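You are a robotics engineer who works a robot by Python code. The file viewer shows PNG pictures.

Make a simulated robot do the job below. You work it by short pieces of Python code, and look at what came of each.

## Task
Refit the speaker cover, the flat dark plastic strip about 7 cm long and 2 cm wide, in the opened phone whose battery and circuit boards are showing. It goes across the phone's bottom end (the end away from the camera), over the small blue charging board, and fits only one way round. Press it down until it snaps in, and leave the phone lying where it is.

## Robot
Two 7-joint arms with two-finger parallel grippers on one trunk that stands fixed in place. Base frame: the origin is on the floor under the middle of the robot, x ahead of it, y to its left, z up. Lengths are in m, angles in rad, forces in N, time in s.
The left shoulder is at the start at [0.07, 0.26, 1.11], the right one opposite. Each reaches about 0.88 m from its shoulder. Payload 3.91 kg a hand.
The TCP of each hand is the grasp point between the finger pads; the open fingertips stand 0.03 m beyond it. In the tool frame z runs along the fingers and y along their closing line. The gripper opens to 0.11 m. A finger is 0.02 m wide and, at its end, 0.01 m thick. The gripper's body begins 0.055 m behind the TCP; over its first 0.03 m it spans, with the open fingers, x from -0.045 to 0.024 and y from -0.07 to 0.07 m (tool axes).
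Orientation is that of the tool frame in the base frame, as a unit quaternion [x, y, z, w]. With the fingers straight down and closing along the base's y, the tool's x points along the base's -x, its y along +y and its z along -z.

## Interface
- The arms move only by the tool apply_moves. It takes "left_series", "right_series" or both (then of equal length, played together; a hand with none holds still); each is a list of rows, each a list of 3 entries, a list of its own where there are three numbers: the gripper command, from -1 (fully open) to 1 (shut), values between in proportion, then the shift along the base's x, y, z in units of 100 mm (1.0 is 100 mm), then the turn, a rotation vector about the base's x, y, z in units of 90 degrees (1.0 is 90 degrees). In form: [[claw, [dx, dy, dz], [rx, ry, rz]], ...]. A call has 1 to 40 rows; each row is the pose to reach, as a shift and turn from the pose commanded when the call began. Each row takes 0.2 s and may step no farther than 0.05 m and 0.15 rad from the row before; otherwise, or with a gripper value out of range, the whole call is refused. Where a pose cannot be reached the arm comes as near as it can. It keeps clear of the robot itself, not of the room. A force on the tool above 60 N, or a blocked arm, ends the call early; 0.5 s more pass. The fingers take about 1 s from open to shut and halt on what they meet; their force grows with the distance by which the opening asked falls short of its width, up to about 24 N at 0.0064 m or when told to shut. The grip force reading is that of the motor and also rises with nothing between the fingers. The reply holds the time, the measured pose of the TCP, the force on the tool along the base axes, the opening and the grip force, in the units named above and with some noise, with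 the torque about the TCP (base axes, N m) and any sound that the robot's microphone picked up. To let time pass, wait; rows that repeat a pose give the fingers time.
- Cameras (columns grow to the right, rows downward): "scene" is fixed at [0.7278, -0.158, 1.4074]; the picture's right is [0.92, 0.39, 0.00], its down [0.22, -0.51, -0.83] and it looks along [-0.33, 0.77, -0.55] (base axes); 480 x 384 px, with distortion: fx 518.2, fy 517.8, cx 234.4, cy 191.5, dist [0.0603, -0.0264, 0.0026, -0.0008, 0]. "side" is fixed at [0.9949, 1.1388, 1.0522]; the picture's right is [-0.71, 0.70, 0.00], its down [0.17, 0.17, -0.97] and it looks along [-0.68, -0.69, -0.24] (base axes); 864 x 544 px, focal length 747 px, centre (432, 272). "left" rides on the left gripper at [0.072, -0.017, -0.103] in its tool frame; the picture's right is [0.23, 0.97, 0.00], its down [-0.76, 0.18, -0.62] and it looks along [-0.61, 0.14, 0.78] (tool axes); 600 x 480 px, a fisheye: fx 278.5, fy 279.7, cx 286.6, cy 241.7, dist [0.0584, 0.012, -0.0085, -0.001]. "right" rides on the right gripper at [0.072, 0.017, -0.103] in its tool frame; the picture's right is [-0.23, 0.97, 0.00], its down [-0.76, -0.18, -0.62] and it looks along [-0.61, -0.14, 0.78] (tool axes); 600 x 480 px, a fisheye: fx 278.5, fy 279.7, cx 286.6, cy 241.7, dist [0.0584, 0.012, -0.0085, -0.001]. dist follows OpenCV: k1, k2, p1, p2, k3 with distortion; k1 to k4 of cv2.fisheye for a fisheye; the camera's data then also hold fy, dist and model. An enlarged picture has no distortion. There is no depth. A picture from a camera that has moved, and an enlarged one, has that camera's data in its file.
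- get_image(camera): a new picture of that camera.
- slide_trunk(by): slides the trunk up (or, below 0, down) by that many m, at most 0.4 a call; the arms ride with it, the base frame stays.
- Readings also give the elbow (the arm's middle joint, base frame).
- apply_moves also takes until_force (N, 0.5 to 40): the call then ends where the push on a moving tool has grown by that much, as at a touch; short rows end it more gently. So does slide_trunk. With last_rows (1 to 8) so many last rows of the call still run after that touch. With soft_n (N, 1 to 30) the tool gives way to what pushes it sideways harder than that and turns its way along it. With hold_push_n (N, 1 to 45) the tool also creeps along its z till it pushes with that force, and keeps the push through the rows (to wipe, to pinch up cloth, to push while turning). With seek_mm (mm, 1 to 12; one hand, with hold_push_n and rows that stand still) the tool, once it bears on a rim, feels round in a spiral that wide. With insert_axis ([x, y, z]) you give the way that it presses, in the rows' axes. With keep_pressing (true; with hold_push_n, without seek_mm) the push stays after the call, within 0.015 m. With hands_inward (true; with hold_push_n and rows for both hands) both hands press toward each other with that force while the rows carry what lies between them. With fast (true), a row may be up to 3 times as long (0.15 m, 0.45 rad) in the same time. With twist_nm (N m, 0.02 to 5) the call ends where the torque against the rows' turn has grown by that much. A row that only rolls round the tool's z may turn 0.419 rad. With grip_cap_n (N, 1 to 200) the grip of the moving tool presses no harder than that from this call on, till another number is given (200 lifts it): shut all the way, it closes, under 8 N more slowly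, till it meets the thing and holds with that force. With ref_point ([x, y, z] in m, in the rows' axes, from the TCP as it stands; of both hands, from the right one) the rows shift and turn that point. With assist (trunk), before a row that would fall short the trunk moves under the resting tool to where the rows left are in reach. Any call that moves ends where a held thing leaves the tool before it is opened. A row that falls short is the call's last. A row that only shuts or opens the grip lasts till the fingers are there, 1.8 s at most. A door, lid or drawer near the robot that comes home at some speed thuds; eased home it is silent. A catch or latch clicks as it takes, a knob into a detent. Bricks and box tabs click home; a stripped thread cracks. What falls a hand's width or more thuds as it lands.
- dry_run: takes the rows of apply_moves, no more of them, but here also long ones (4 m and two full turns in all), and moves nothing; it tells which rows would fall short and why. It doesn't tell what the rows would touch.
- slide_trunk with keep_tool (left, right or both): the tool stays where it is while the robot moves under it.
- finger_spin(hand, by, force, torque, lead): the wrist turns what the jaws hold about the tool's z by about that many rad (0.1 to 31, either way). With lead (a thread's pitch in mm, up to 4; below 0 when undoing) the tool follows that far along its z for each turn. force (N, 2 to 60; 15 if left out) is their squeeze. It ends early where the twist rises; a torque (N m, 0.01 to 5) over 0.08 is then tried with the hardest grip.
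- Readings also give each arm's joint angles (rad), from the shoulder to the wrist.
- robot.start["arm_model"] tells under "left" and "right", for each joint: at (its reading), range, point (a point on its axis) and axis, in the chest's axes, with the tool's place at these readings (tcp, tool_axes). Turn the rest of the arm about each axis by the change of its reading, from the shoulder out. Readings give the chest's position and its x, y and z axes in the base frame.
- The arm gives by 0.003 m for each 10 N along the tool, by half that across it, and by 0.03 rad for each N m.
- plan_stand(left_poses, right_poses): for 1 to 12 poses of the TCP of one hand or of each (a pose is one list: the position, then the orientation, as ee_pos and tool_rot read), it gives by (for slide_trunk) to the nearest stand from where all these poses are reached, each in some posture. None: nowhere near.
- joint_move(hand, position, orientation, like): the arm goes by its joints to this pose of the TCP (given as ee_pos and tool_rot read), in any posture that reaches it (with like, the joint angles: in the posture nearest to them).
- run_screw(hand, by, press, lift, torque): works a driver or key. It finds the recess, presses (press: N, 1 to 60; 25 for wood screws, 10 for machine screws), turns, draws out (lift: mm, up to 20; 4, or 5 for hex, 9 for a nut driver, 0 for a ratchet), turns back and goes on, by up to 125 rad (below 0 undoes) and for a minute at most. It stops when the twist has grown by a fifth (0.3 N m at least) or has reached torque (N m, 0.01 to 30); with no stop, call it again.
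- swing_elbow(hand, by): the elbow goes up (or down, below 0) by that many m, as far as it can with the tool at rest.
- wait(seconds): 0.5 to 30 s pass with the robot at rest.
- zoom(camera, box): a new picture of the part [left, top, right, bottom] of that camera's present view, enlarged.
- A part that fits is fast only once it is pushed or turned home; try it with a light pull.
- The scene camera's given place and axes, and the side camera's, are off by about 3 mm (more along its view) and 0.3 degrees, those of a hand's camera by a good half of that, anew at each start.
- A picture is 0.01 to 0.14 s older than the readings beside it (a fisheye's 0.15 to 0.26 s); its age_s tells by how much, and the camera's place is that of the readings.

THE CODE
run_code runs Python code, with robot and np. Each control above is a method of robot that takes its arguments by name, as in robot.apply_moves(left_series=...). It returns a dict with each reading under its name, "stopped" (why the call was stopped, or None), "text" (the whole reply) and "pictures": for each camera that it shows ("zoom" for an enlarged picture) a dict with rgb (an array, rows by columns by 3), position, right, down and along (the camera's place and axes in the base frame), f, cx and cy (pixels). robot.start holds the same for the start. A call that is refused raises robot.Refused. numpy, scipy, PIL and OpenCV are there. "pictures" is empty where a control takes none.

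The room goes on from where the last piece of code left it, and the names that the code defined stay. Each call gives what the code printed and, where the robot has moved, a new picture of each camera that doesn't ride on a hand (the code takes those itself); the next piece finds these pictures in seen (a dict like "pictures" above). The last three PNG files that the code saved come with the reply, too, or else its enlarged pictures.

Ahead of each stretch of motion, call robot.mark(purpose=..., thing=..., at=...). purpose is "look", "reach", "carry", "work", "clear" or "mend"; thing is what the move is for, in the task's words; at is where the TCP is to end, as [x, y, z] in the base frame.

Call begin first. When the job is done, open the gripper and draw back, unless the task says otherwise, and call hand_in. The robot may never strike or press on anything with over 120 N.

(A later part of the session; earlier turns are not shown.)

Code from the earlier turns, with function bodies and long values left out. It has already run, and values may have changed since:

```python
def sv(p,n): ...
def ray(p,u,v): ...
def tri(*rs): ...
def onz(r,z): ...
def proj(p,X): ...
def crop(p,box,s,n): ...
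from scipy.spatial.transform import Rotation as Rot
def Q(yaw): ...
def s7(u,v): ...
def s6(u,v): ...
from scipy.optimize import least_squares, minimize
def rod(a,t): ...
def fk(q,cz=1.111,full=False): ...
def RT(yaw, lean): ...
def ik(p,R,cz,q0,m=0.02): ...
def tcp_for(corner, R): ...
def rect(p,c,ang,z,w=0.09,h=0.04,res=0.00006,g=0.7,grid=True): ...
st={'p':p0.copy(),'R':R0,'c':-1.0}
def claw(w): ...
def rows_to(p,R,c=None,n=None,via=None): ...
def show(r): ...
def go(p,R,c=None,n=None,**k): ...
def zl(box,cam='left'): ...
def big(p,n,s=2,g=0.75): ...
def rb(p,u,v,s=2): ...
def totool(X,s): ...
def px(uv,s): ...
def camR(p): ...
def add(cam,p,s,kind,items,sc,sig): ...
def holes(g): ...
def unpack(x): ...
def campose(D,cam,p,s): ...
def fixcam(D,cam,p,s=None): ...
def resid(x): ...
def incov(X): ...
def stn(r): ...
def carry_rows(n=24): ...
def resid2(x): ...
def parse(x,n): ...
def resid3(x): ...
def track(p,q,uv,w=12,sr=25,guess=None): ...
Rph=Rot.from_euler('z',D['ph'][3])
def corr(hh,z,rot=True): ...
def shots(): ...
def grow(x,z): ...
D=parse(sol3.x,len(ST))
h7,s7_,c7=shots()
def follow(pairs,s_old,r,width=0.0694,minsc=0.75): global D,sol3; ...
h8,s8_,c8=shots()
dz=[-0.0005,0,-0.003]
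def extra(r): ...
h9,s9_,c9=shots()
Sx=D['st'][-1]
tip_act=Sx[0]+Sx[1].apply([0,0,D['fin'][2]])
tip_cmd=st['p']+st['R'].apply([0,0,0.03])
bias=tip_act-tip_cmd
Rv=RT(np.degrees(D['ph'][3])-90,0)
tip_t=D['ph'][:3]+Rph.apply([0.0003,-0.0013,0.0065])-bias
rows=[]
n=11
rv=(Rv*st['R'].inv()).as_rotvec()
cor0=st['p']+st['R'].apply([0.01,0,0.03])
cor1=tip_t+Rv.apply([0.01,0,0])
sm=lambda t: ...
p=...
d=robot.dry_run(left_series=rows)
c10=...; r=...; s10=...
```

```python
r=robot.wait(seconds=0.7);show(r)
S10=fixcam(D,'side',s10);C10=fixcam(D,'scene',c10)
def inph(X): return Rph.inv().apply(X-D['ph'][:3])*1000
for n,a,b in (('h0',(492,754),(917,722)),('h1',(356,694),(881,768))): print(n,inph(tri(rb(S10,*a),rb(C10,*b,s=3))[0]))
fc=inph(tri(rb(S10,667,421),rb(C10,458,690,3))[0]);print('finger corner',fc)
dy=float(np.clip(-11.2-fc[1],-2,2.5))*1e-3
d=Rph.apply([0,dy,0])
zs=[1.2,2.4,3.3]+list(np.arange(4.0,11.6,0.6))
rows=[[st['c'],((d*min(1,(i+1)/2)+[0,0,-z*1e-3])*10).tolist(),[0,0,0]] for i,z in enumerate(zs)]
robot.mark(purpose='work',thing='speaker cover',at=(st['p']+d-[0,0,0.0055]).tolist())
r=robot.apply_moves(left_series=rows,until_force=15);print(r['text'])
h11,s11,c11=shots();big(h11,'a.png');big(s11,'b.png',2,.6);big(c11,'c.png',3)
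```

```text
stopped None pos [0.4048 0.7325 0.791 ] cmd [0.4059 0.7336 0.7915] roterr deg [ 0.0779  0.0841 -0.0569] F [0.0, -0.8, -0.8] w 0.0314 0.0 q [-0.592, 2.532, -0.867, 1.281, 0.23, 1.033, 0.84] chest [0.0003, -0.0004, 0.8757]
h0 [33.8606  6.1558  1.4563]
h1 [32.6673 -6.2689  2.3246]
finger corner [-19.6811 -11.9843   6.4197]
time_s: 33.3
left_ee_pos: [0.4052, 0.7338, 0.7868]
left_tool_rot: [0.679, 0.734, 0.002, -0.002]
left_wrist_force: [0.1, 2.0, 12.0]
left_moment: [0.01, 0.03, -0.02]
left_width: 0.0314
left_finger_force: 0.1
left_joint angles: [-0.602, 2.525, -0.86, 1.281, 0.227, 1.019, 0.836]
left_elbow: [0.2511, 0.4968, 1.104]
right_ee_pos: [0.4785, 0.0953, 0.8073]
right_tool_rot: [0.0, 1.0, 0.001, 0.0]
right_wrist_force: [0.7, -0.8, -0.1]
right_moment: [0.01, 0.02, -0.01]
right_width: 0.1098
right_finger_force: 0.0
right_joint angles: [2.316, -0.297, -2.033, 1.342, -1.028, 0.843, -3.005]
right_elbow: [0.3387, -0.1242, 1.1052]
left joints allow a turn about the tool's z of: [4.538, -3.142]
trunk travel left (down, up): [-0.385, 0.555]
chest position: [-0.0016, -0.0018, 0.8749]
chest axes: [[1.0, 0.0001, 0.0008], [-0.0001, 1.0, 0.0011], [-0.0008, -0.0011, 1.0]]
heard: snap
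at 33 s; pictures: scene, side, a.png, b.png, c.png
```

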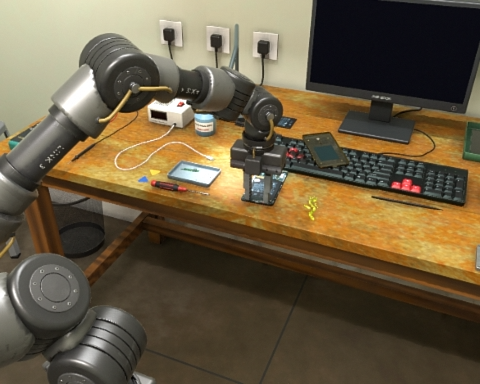

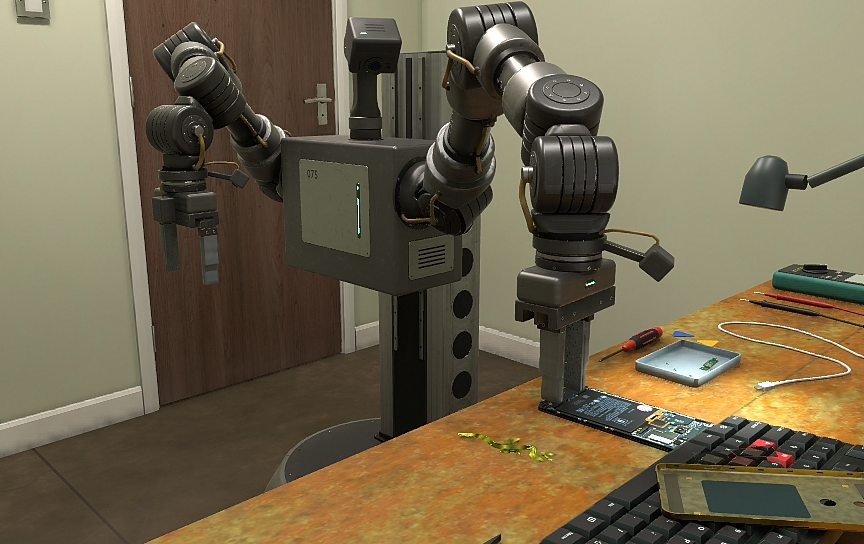

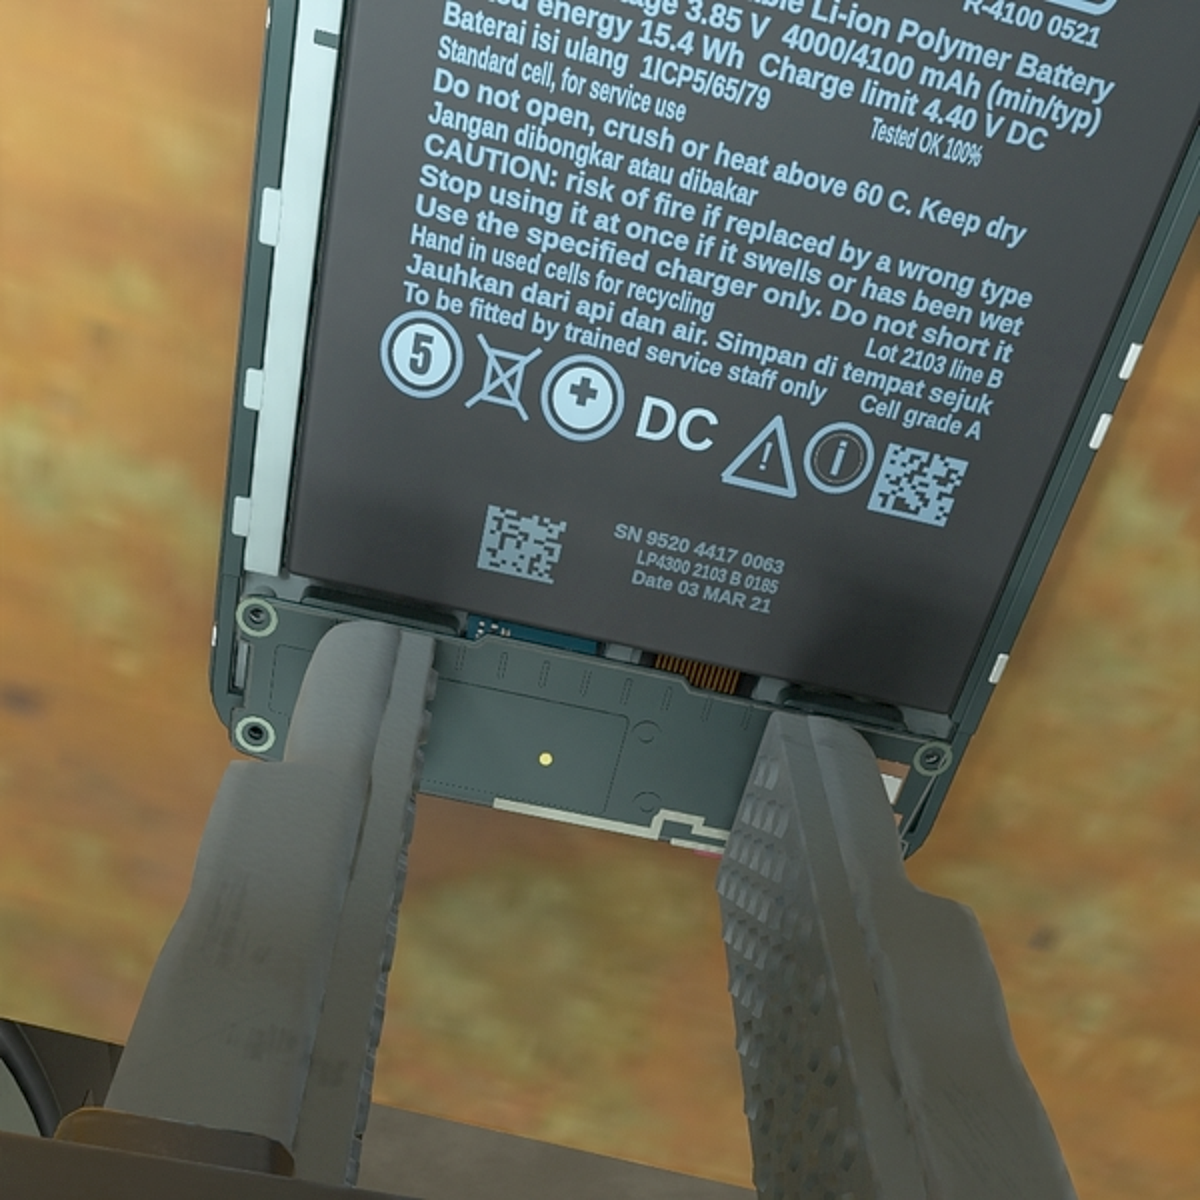

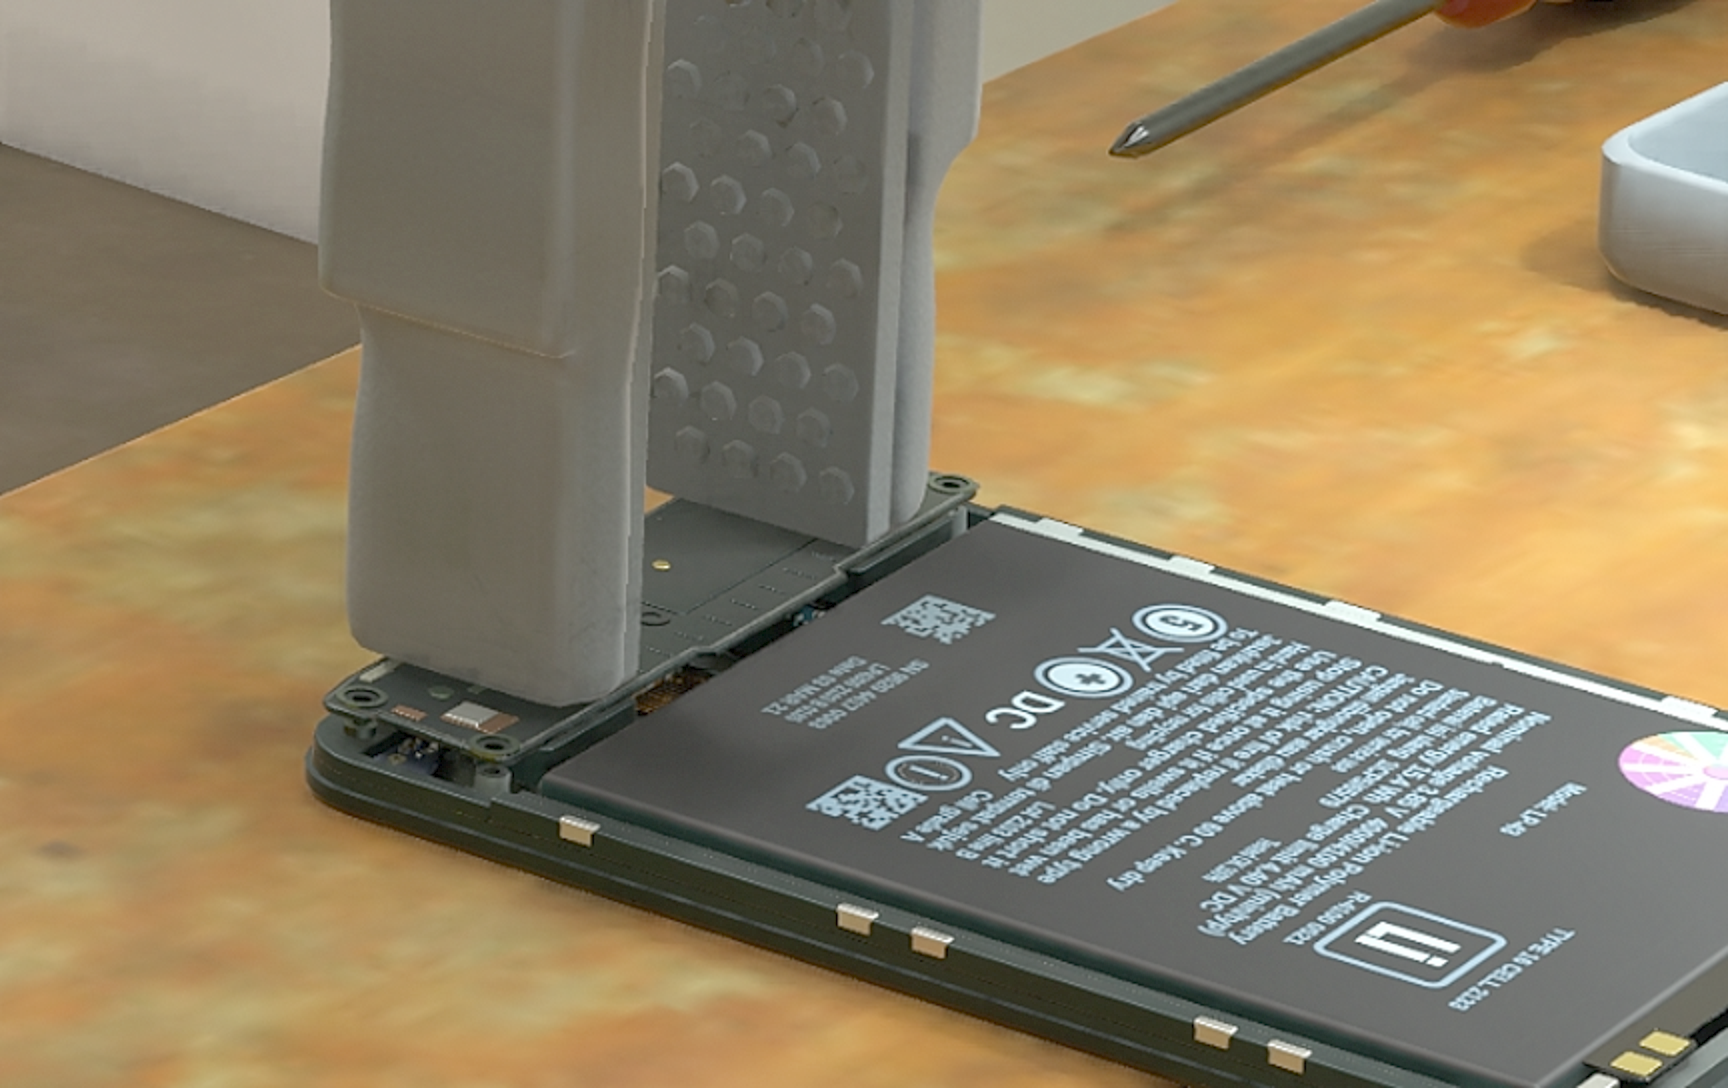

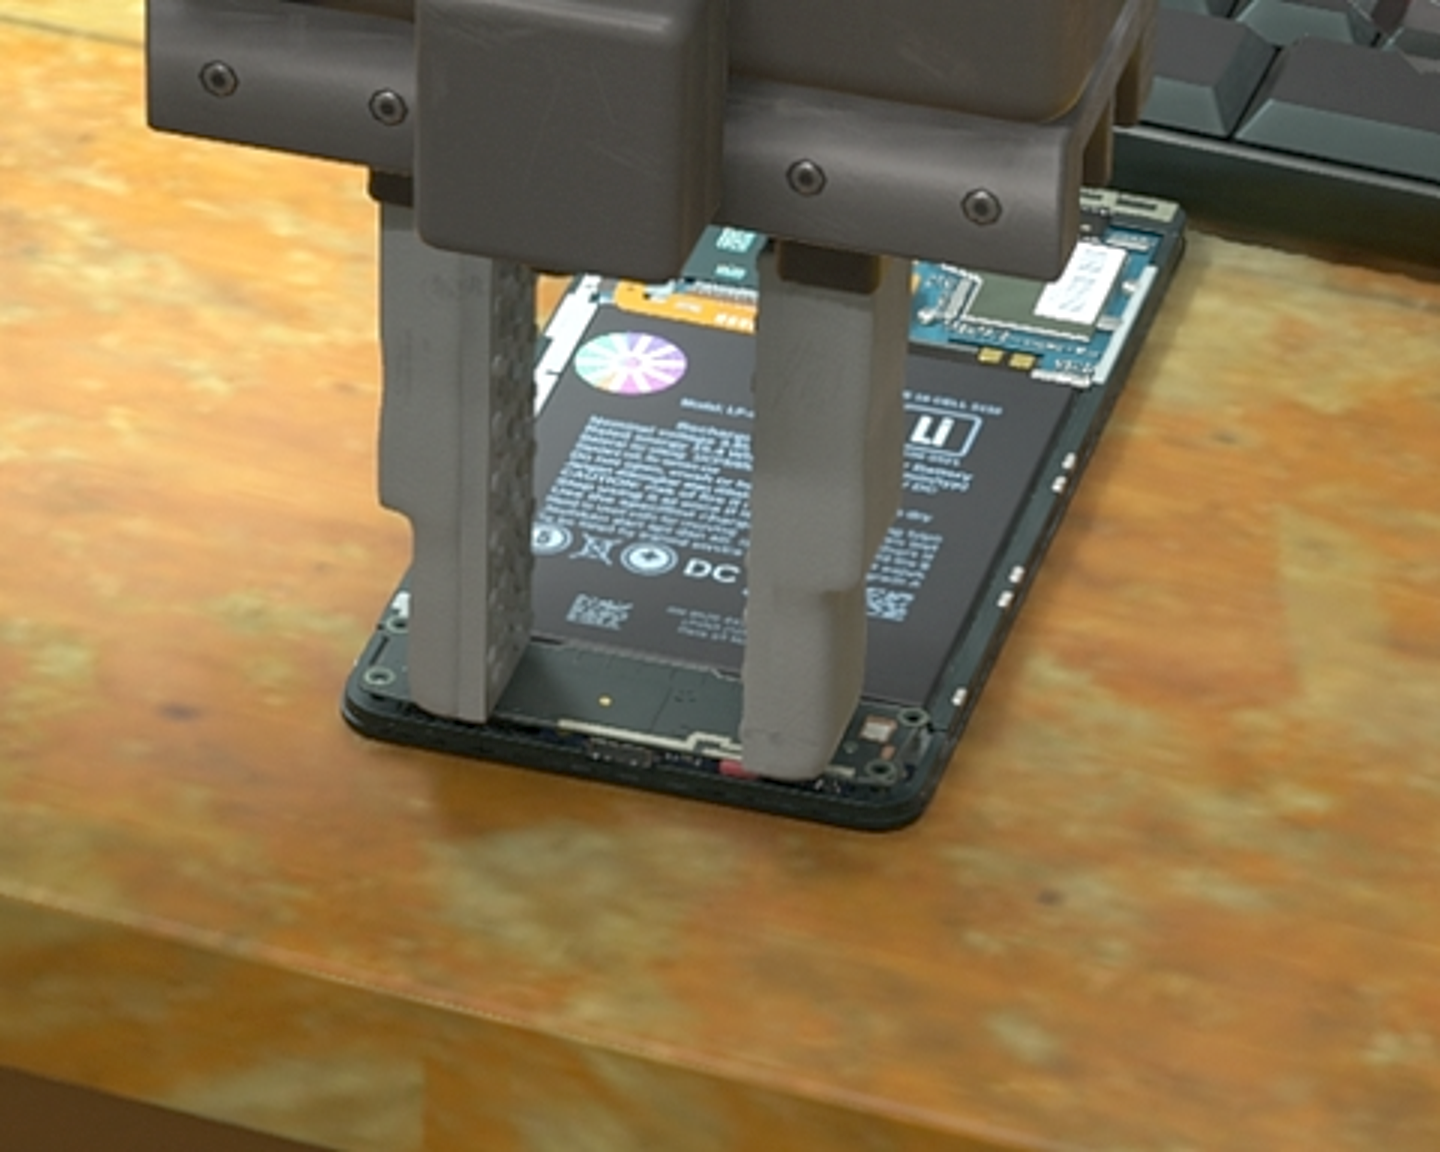

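```python
st['p']=st['p']+np.array(rows[-1][1])/10
zs=[1.5,4,7,10,12.5,14.5,16,17]
ws=[.030,.030,.030,.030,.040,.056,.070,.078]
rows=[[claw(w),[0,0,z*1e-2],[0,0,0]] for z,w in zip(zs,ws)]
robot.mark(purpose='clear',thing='speaker cover',at=(st['p']+[0,0,0.017]).tolist())
r=robot.apply_moves(left_series=rows,grip_cap_n=200);st['p']=st['p']+[0,0,0.017];st['c']=rows[-1][0];show(r);extra(r)
r=robot.wait(seconds=0.5);extra(r)
h12,s12,c12=shots();big(h12,'a.png');big(s12,'b.png',2,.6);big(c12,'c.png',3)
```

```text
stopped None pos [0.4052 0.7353 0.7965] cmd [0.4059 0.7344 0.7973] roterr deg [-0.0841  0.0779  0.105 ] F [0.0, -0.8, 0.1] w 0.0779 0.1 q [-0.586, 2.529, -0.864, 1.264, 0.222, 1.052, 0.834] chest [-0.0002, 0.0002, 0.8756]
['time_s: 35.0', "left joints allow a turn about the tool's z of: [4.538, -3.316]"]
['time_s: 35.5']
at 36 s; pictures: scene, side, a.png, b.png, c.png
```

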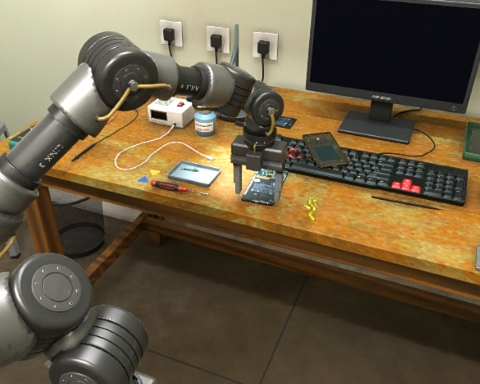

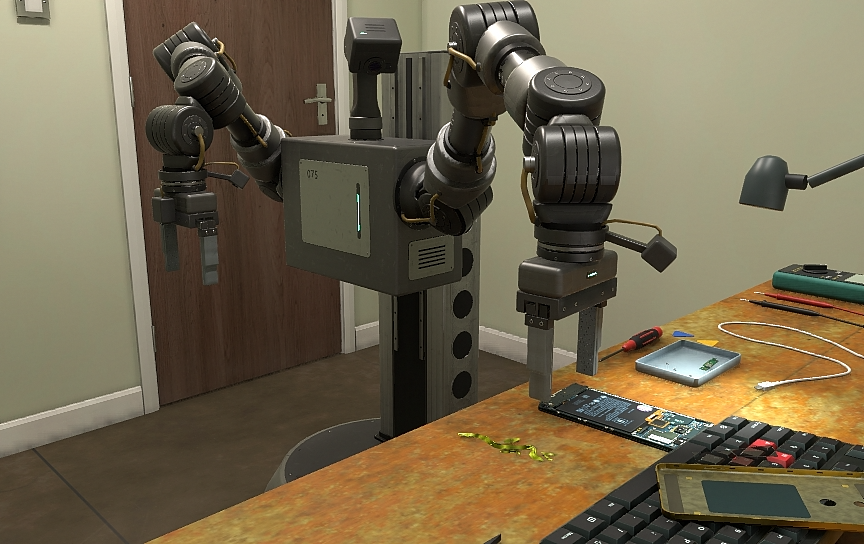

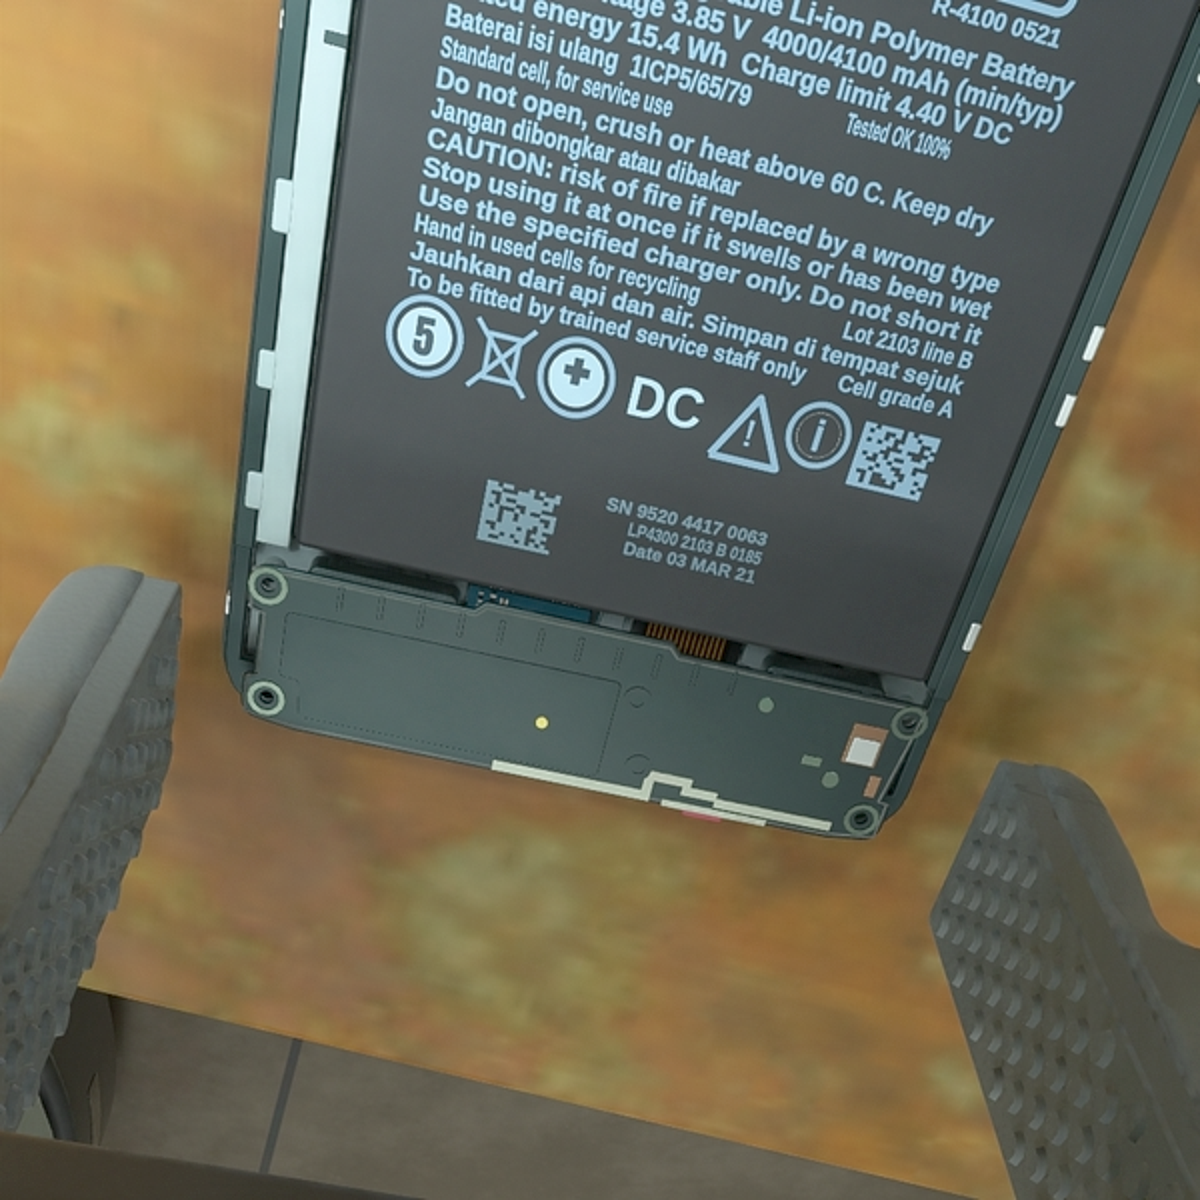

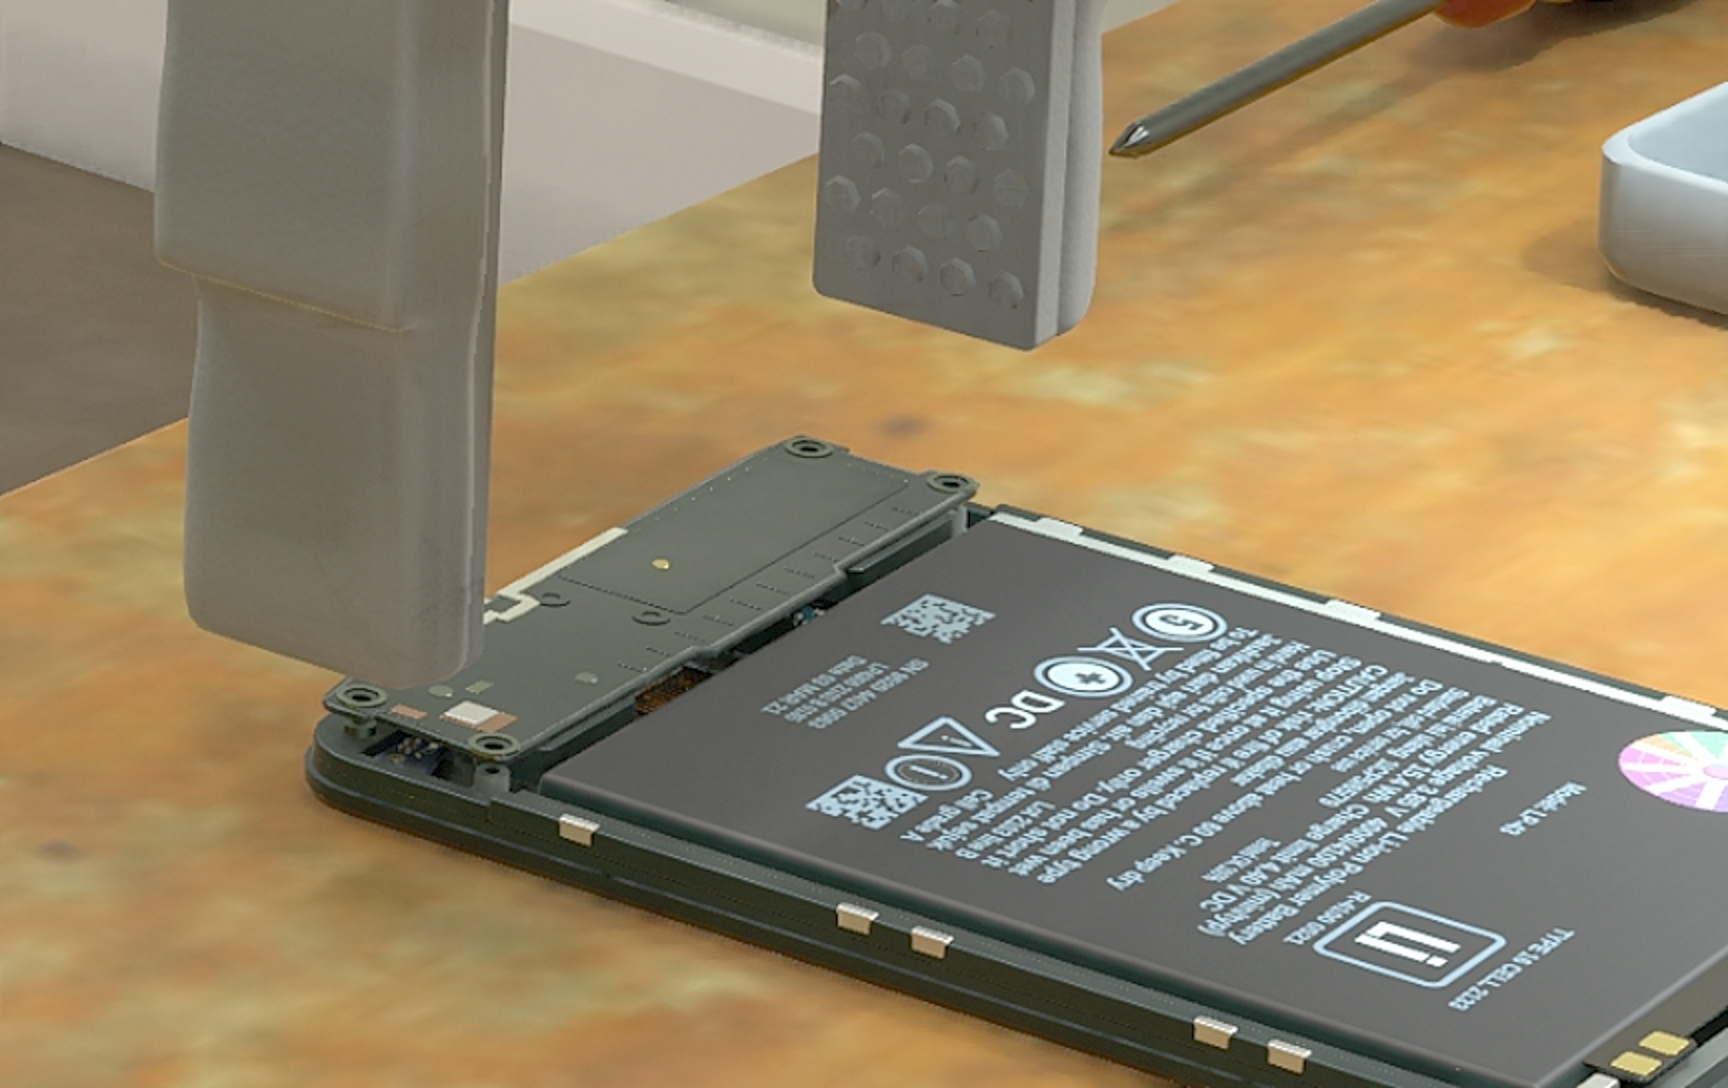

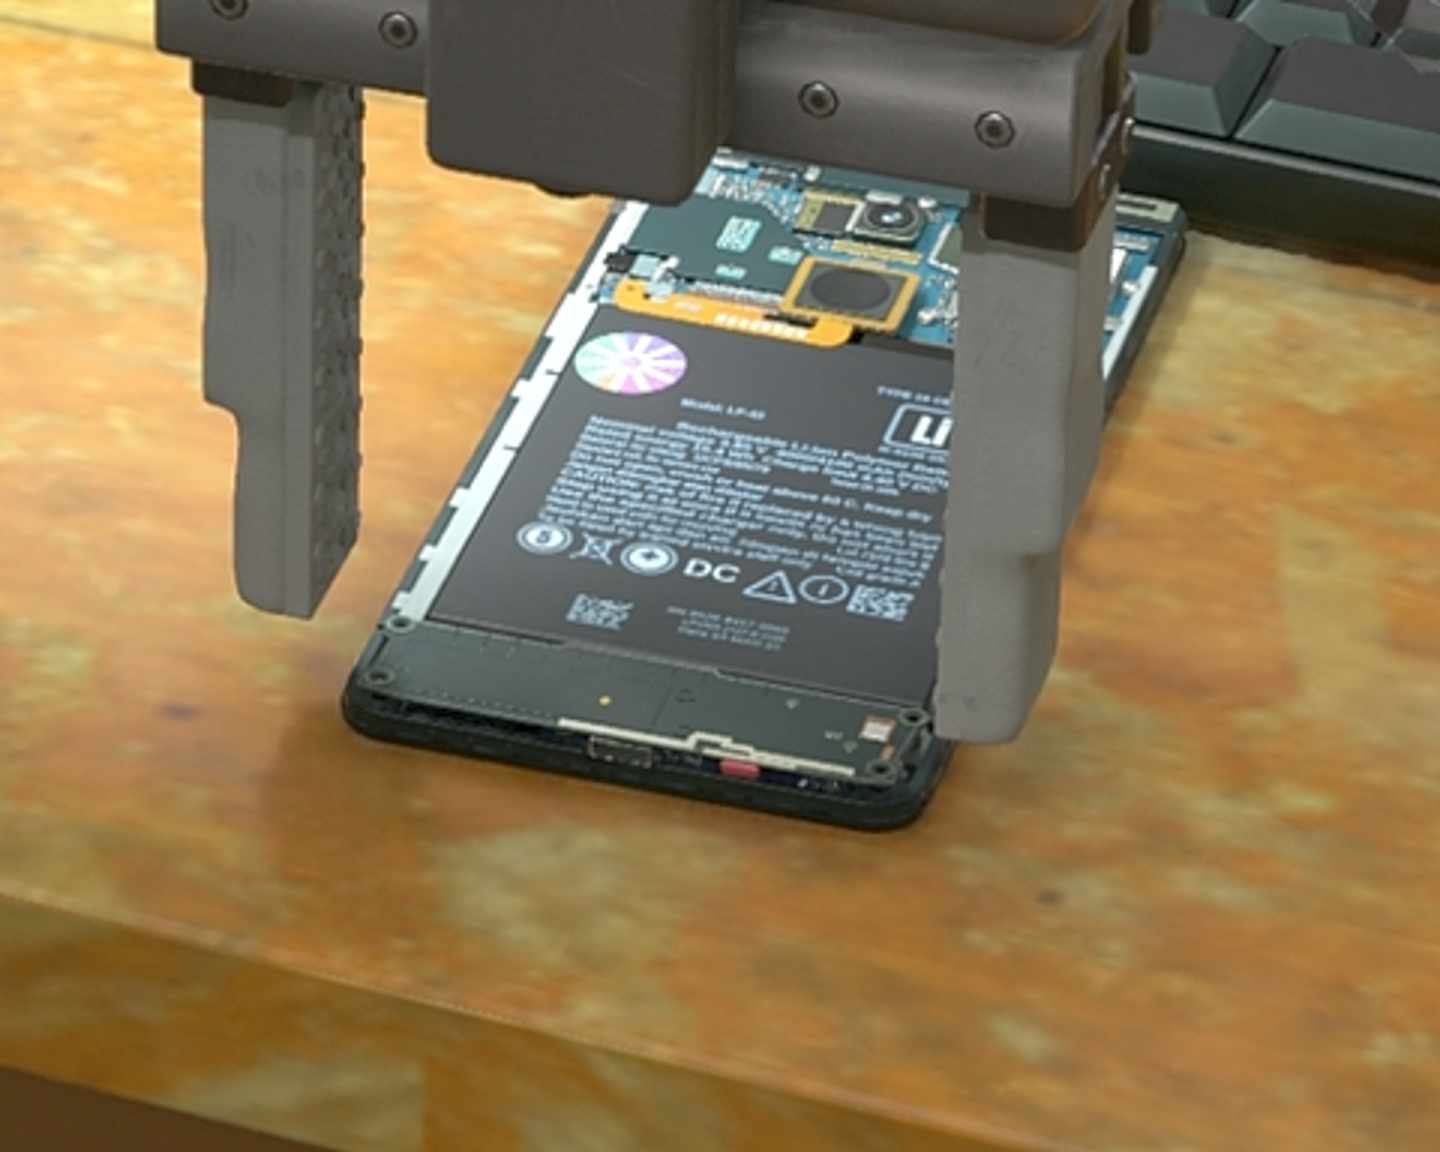

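```python
S12=fixcam(D,'side',s12);C12=fixcam(D,'scene',c12)
# phone shift from battery marks
A=[];B=[]
for k in (6,7,8):
    X=D['ph'][:3]+Rph.apply(D['pp'][k]);A.append(X)
A+=[D['ph'][:3]+Rph.apply(np.array(v)*1e-3) for v in([-11.5,16,1.25],[22,31,1.25],[-22,75,1.25],[15,68,1.25])]
for X in A:
    a=track(s7_,s12,proj(S12,X),w=14,sr=6)[0];b=track(c7,c12,proj(C12,X),w=7,sr=4)[0]
    B.append(inph(tri(ray(S12,*a),ray(C12,*b))[0]));print(inph(X),B[-1]-inph(X))
A=np.array([inph(X) for X in A]);B=np.array(B)
f=lambda t,Pn:Pn[:,:2]+t[:2]+t[2]*np.c_[-Pn[:,1],Pn[:,0]]
t=least_squares(lambda t:(f(t,A)-B[:,:2]).ravel(),np.zeros(3),loss='soft_l1',f_scale=.05).x;print('phone moved',t)
posts=f(t,D['pp'][:4]*1000)
for k,(a,b) in enumerate(zip([(493,743),(359,695),(808,446),(950,483)],[(913,717),(880,769),(378,677),(400,622)])):
    X=inph(tri(rb(S12,*a),rb(C12,*b,s=3))[0]);print(k,X[:2]-posts[k],X[2])
print('finger corner',inph(tri(rb(S12,812,294),rb(C12,312,620,3))[0]))
```

```text
[-8.0806 31.388   1.1947] [ 0.3119 -0.1574  0.0114]
[14.7535 31.4481  1.2579] [ 0.2744  0.0286 -0.0194]
[-21.9662  31.8084   1.2795] [ 0.3182 -0.1445  0.0273]
[-11.5   16.     1.25] [ 0.3552 -0.0949  0.0207]
[22.   31.    1.25] [ 0.2787 -0.019  -0.0218]
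[-22.    75.     1.25] [ 0.2067 -0.1321  0.0252]
[15.   68.    1.25] [ 0.2217 -0.02    0.0485]
phone moved [ 0.3919 -0.0722  0.0027]
0 [-0.0332 -0.1291] 2.162159059635127
1 [ 0.0203 -0.1291] 2.1546467218518384
2 [-0.1129 -0.159 ] 2.158804262122116
3 [ 0.0093 -0.0211] 2.2107088074798664
finger corner [-38.9301 -10.6733  11.7655]
at 36 s; pictures: none, as the robot has not moved
```

```python
tgt=st['p']+Rph.apply([0.0008,-0.0015,-0.0113])
robot.mark(purpose='work',thing='speaker cover',at=tgt.tolist())
r=go(tgt,Rv,claw(0.075),n=5,until_force=3)
if r['stopped'] is None:
    r=robot.apply_moves(left_series=[[claw(0.071),[0,0,0],[0,0,0]],[1,[0,0,0],[0,0,0]]],grip_cap_n=4);st['c']=1.0;show(r);extra(r)
    h13,s13,c13=shots()
    r=go(st['p']+[0,0,0.0014],Rv,n=3);extra(r)
    r=robot.wait(seconds=0.5);print(r['left_mean force']);extra(r)
    h14,s14,c14=shots();big(s13,'a.png',2,.6);big(s14,'b.png',2,.6);big(c14,'c.png',3)
    for n,uv in (('cover dot',(660,564)),('cover ring',(808,446)),('battery code',(938,618)),('rim clip',(578,828)),('far clip',(1288,1054))):
        print(n,track(s12,s13,px(uv,2),w=9,sr=14)[0]-px(uv,2),track(s12,s14,px(uv,2),w=9,sr=14)[0]-px(uv,2))
```

```text
stopped None pos [0.4063 0.7332 0.7847] cmd [0.4068 0.7329 0.786 ] roterr deg [-0.0841  0.0779  0.105 ] F [-0.5, 0.4, 0.7] w 0.0745 0.1 q [-0.6, 2.525, -0.855, 1.283, 0.218, 1.025, 0.834] chest [-0.0001, 0.0003, 0.8755]
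stopped None pos [0.406  0.7334 0.7846] cmd [0.4068 0.7329 0.786 ] roterr deg [-0.0841  0.0779  0.105 ] F [-0.3, 0.0, 0.3] w 0.0693 4.6 q [-0.599, 2.525, -0.855, 1.283, 0.218, 1.026, 0.834] chest [-0.0001, 0.0003, 0.8755]
['time_s: 38.5', "left joints allow a turn about the tool's z of: [4.538, -3.142]"]
stopped None pos [0.4063 0.7332 0.7858] cmd [0.4068 0.7329 0.7874] roterr deg [-0.0062  0.162   0.105 ] F [-0.4, -0.2, -0.3] w 0.0693 5.6 q [-0.599, 2.525, -0.853, 1.279, 0.216, 1.03, 0.834] chest [-0.0002, 0.0002, 0.8756]
['time_s: 39.3', "left joints allow a turn about the tool's z of: [4.538, -3.142]"]
[-0.12, -0.48, -0.21]
['time_s: 39.8']
cover dot [-2.7069 -0.1895] [-5.1657  0.2139]
cover ring [-2.4922 -0.514 ] [-4.791  0.205]
battery code [-2.6161 -0.1249] [-5.069   0.1657]
rim clip [-2.3567  0.1269] [-5.1312  0.3298]
far clip [-2.5628 -0.0435] [-4.7582  0.1159]
at 40 s; pictures: scene, side, a.png, b.png, c.png
```

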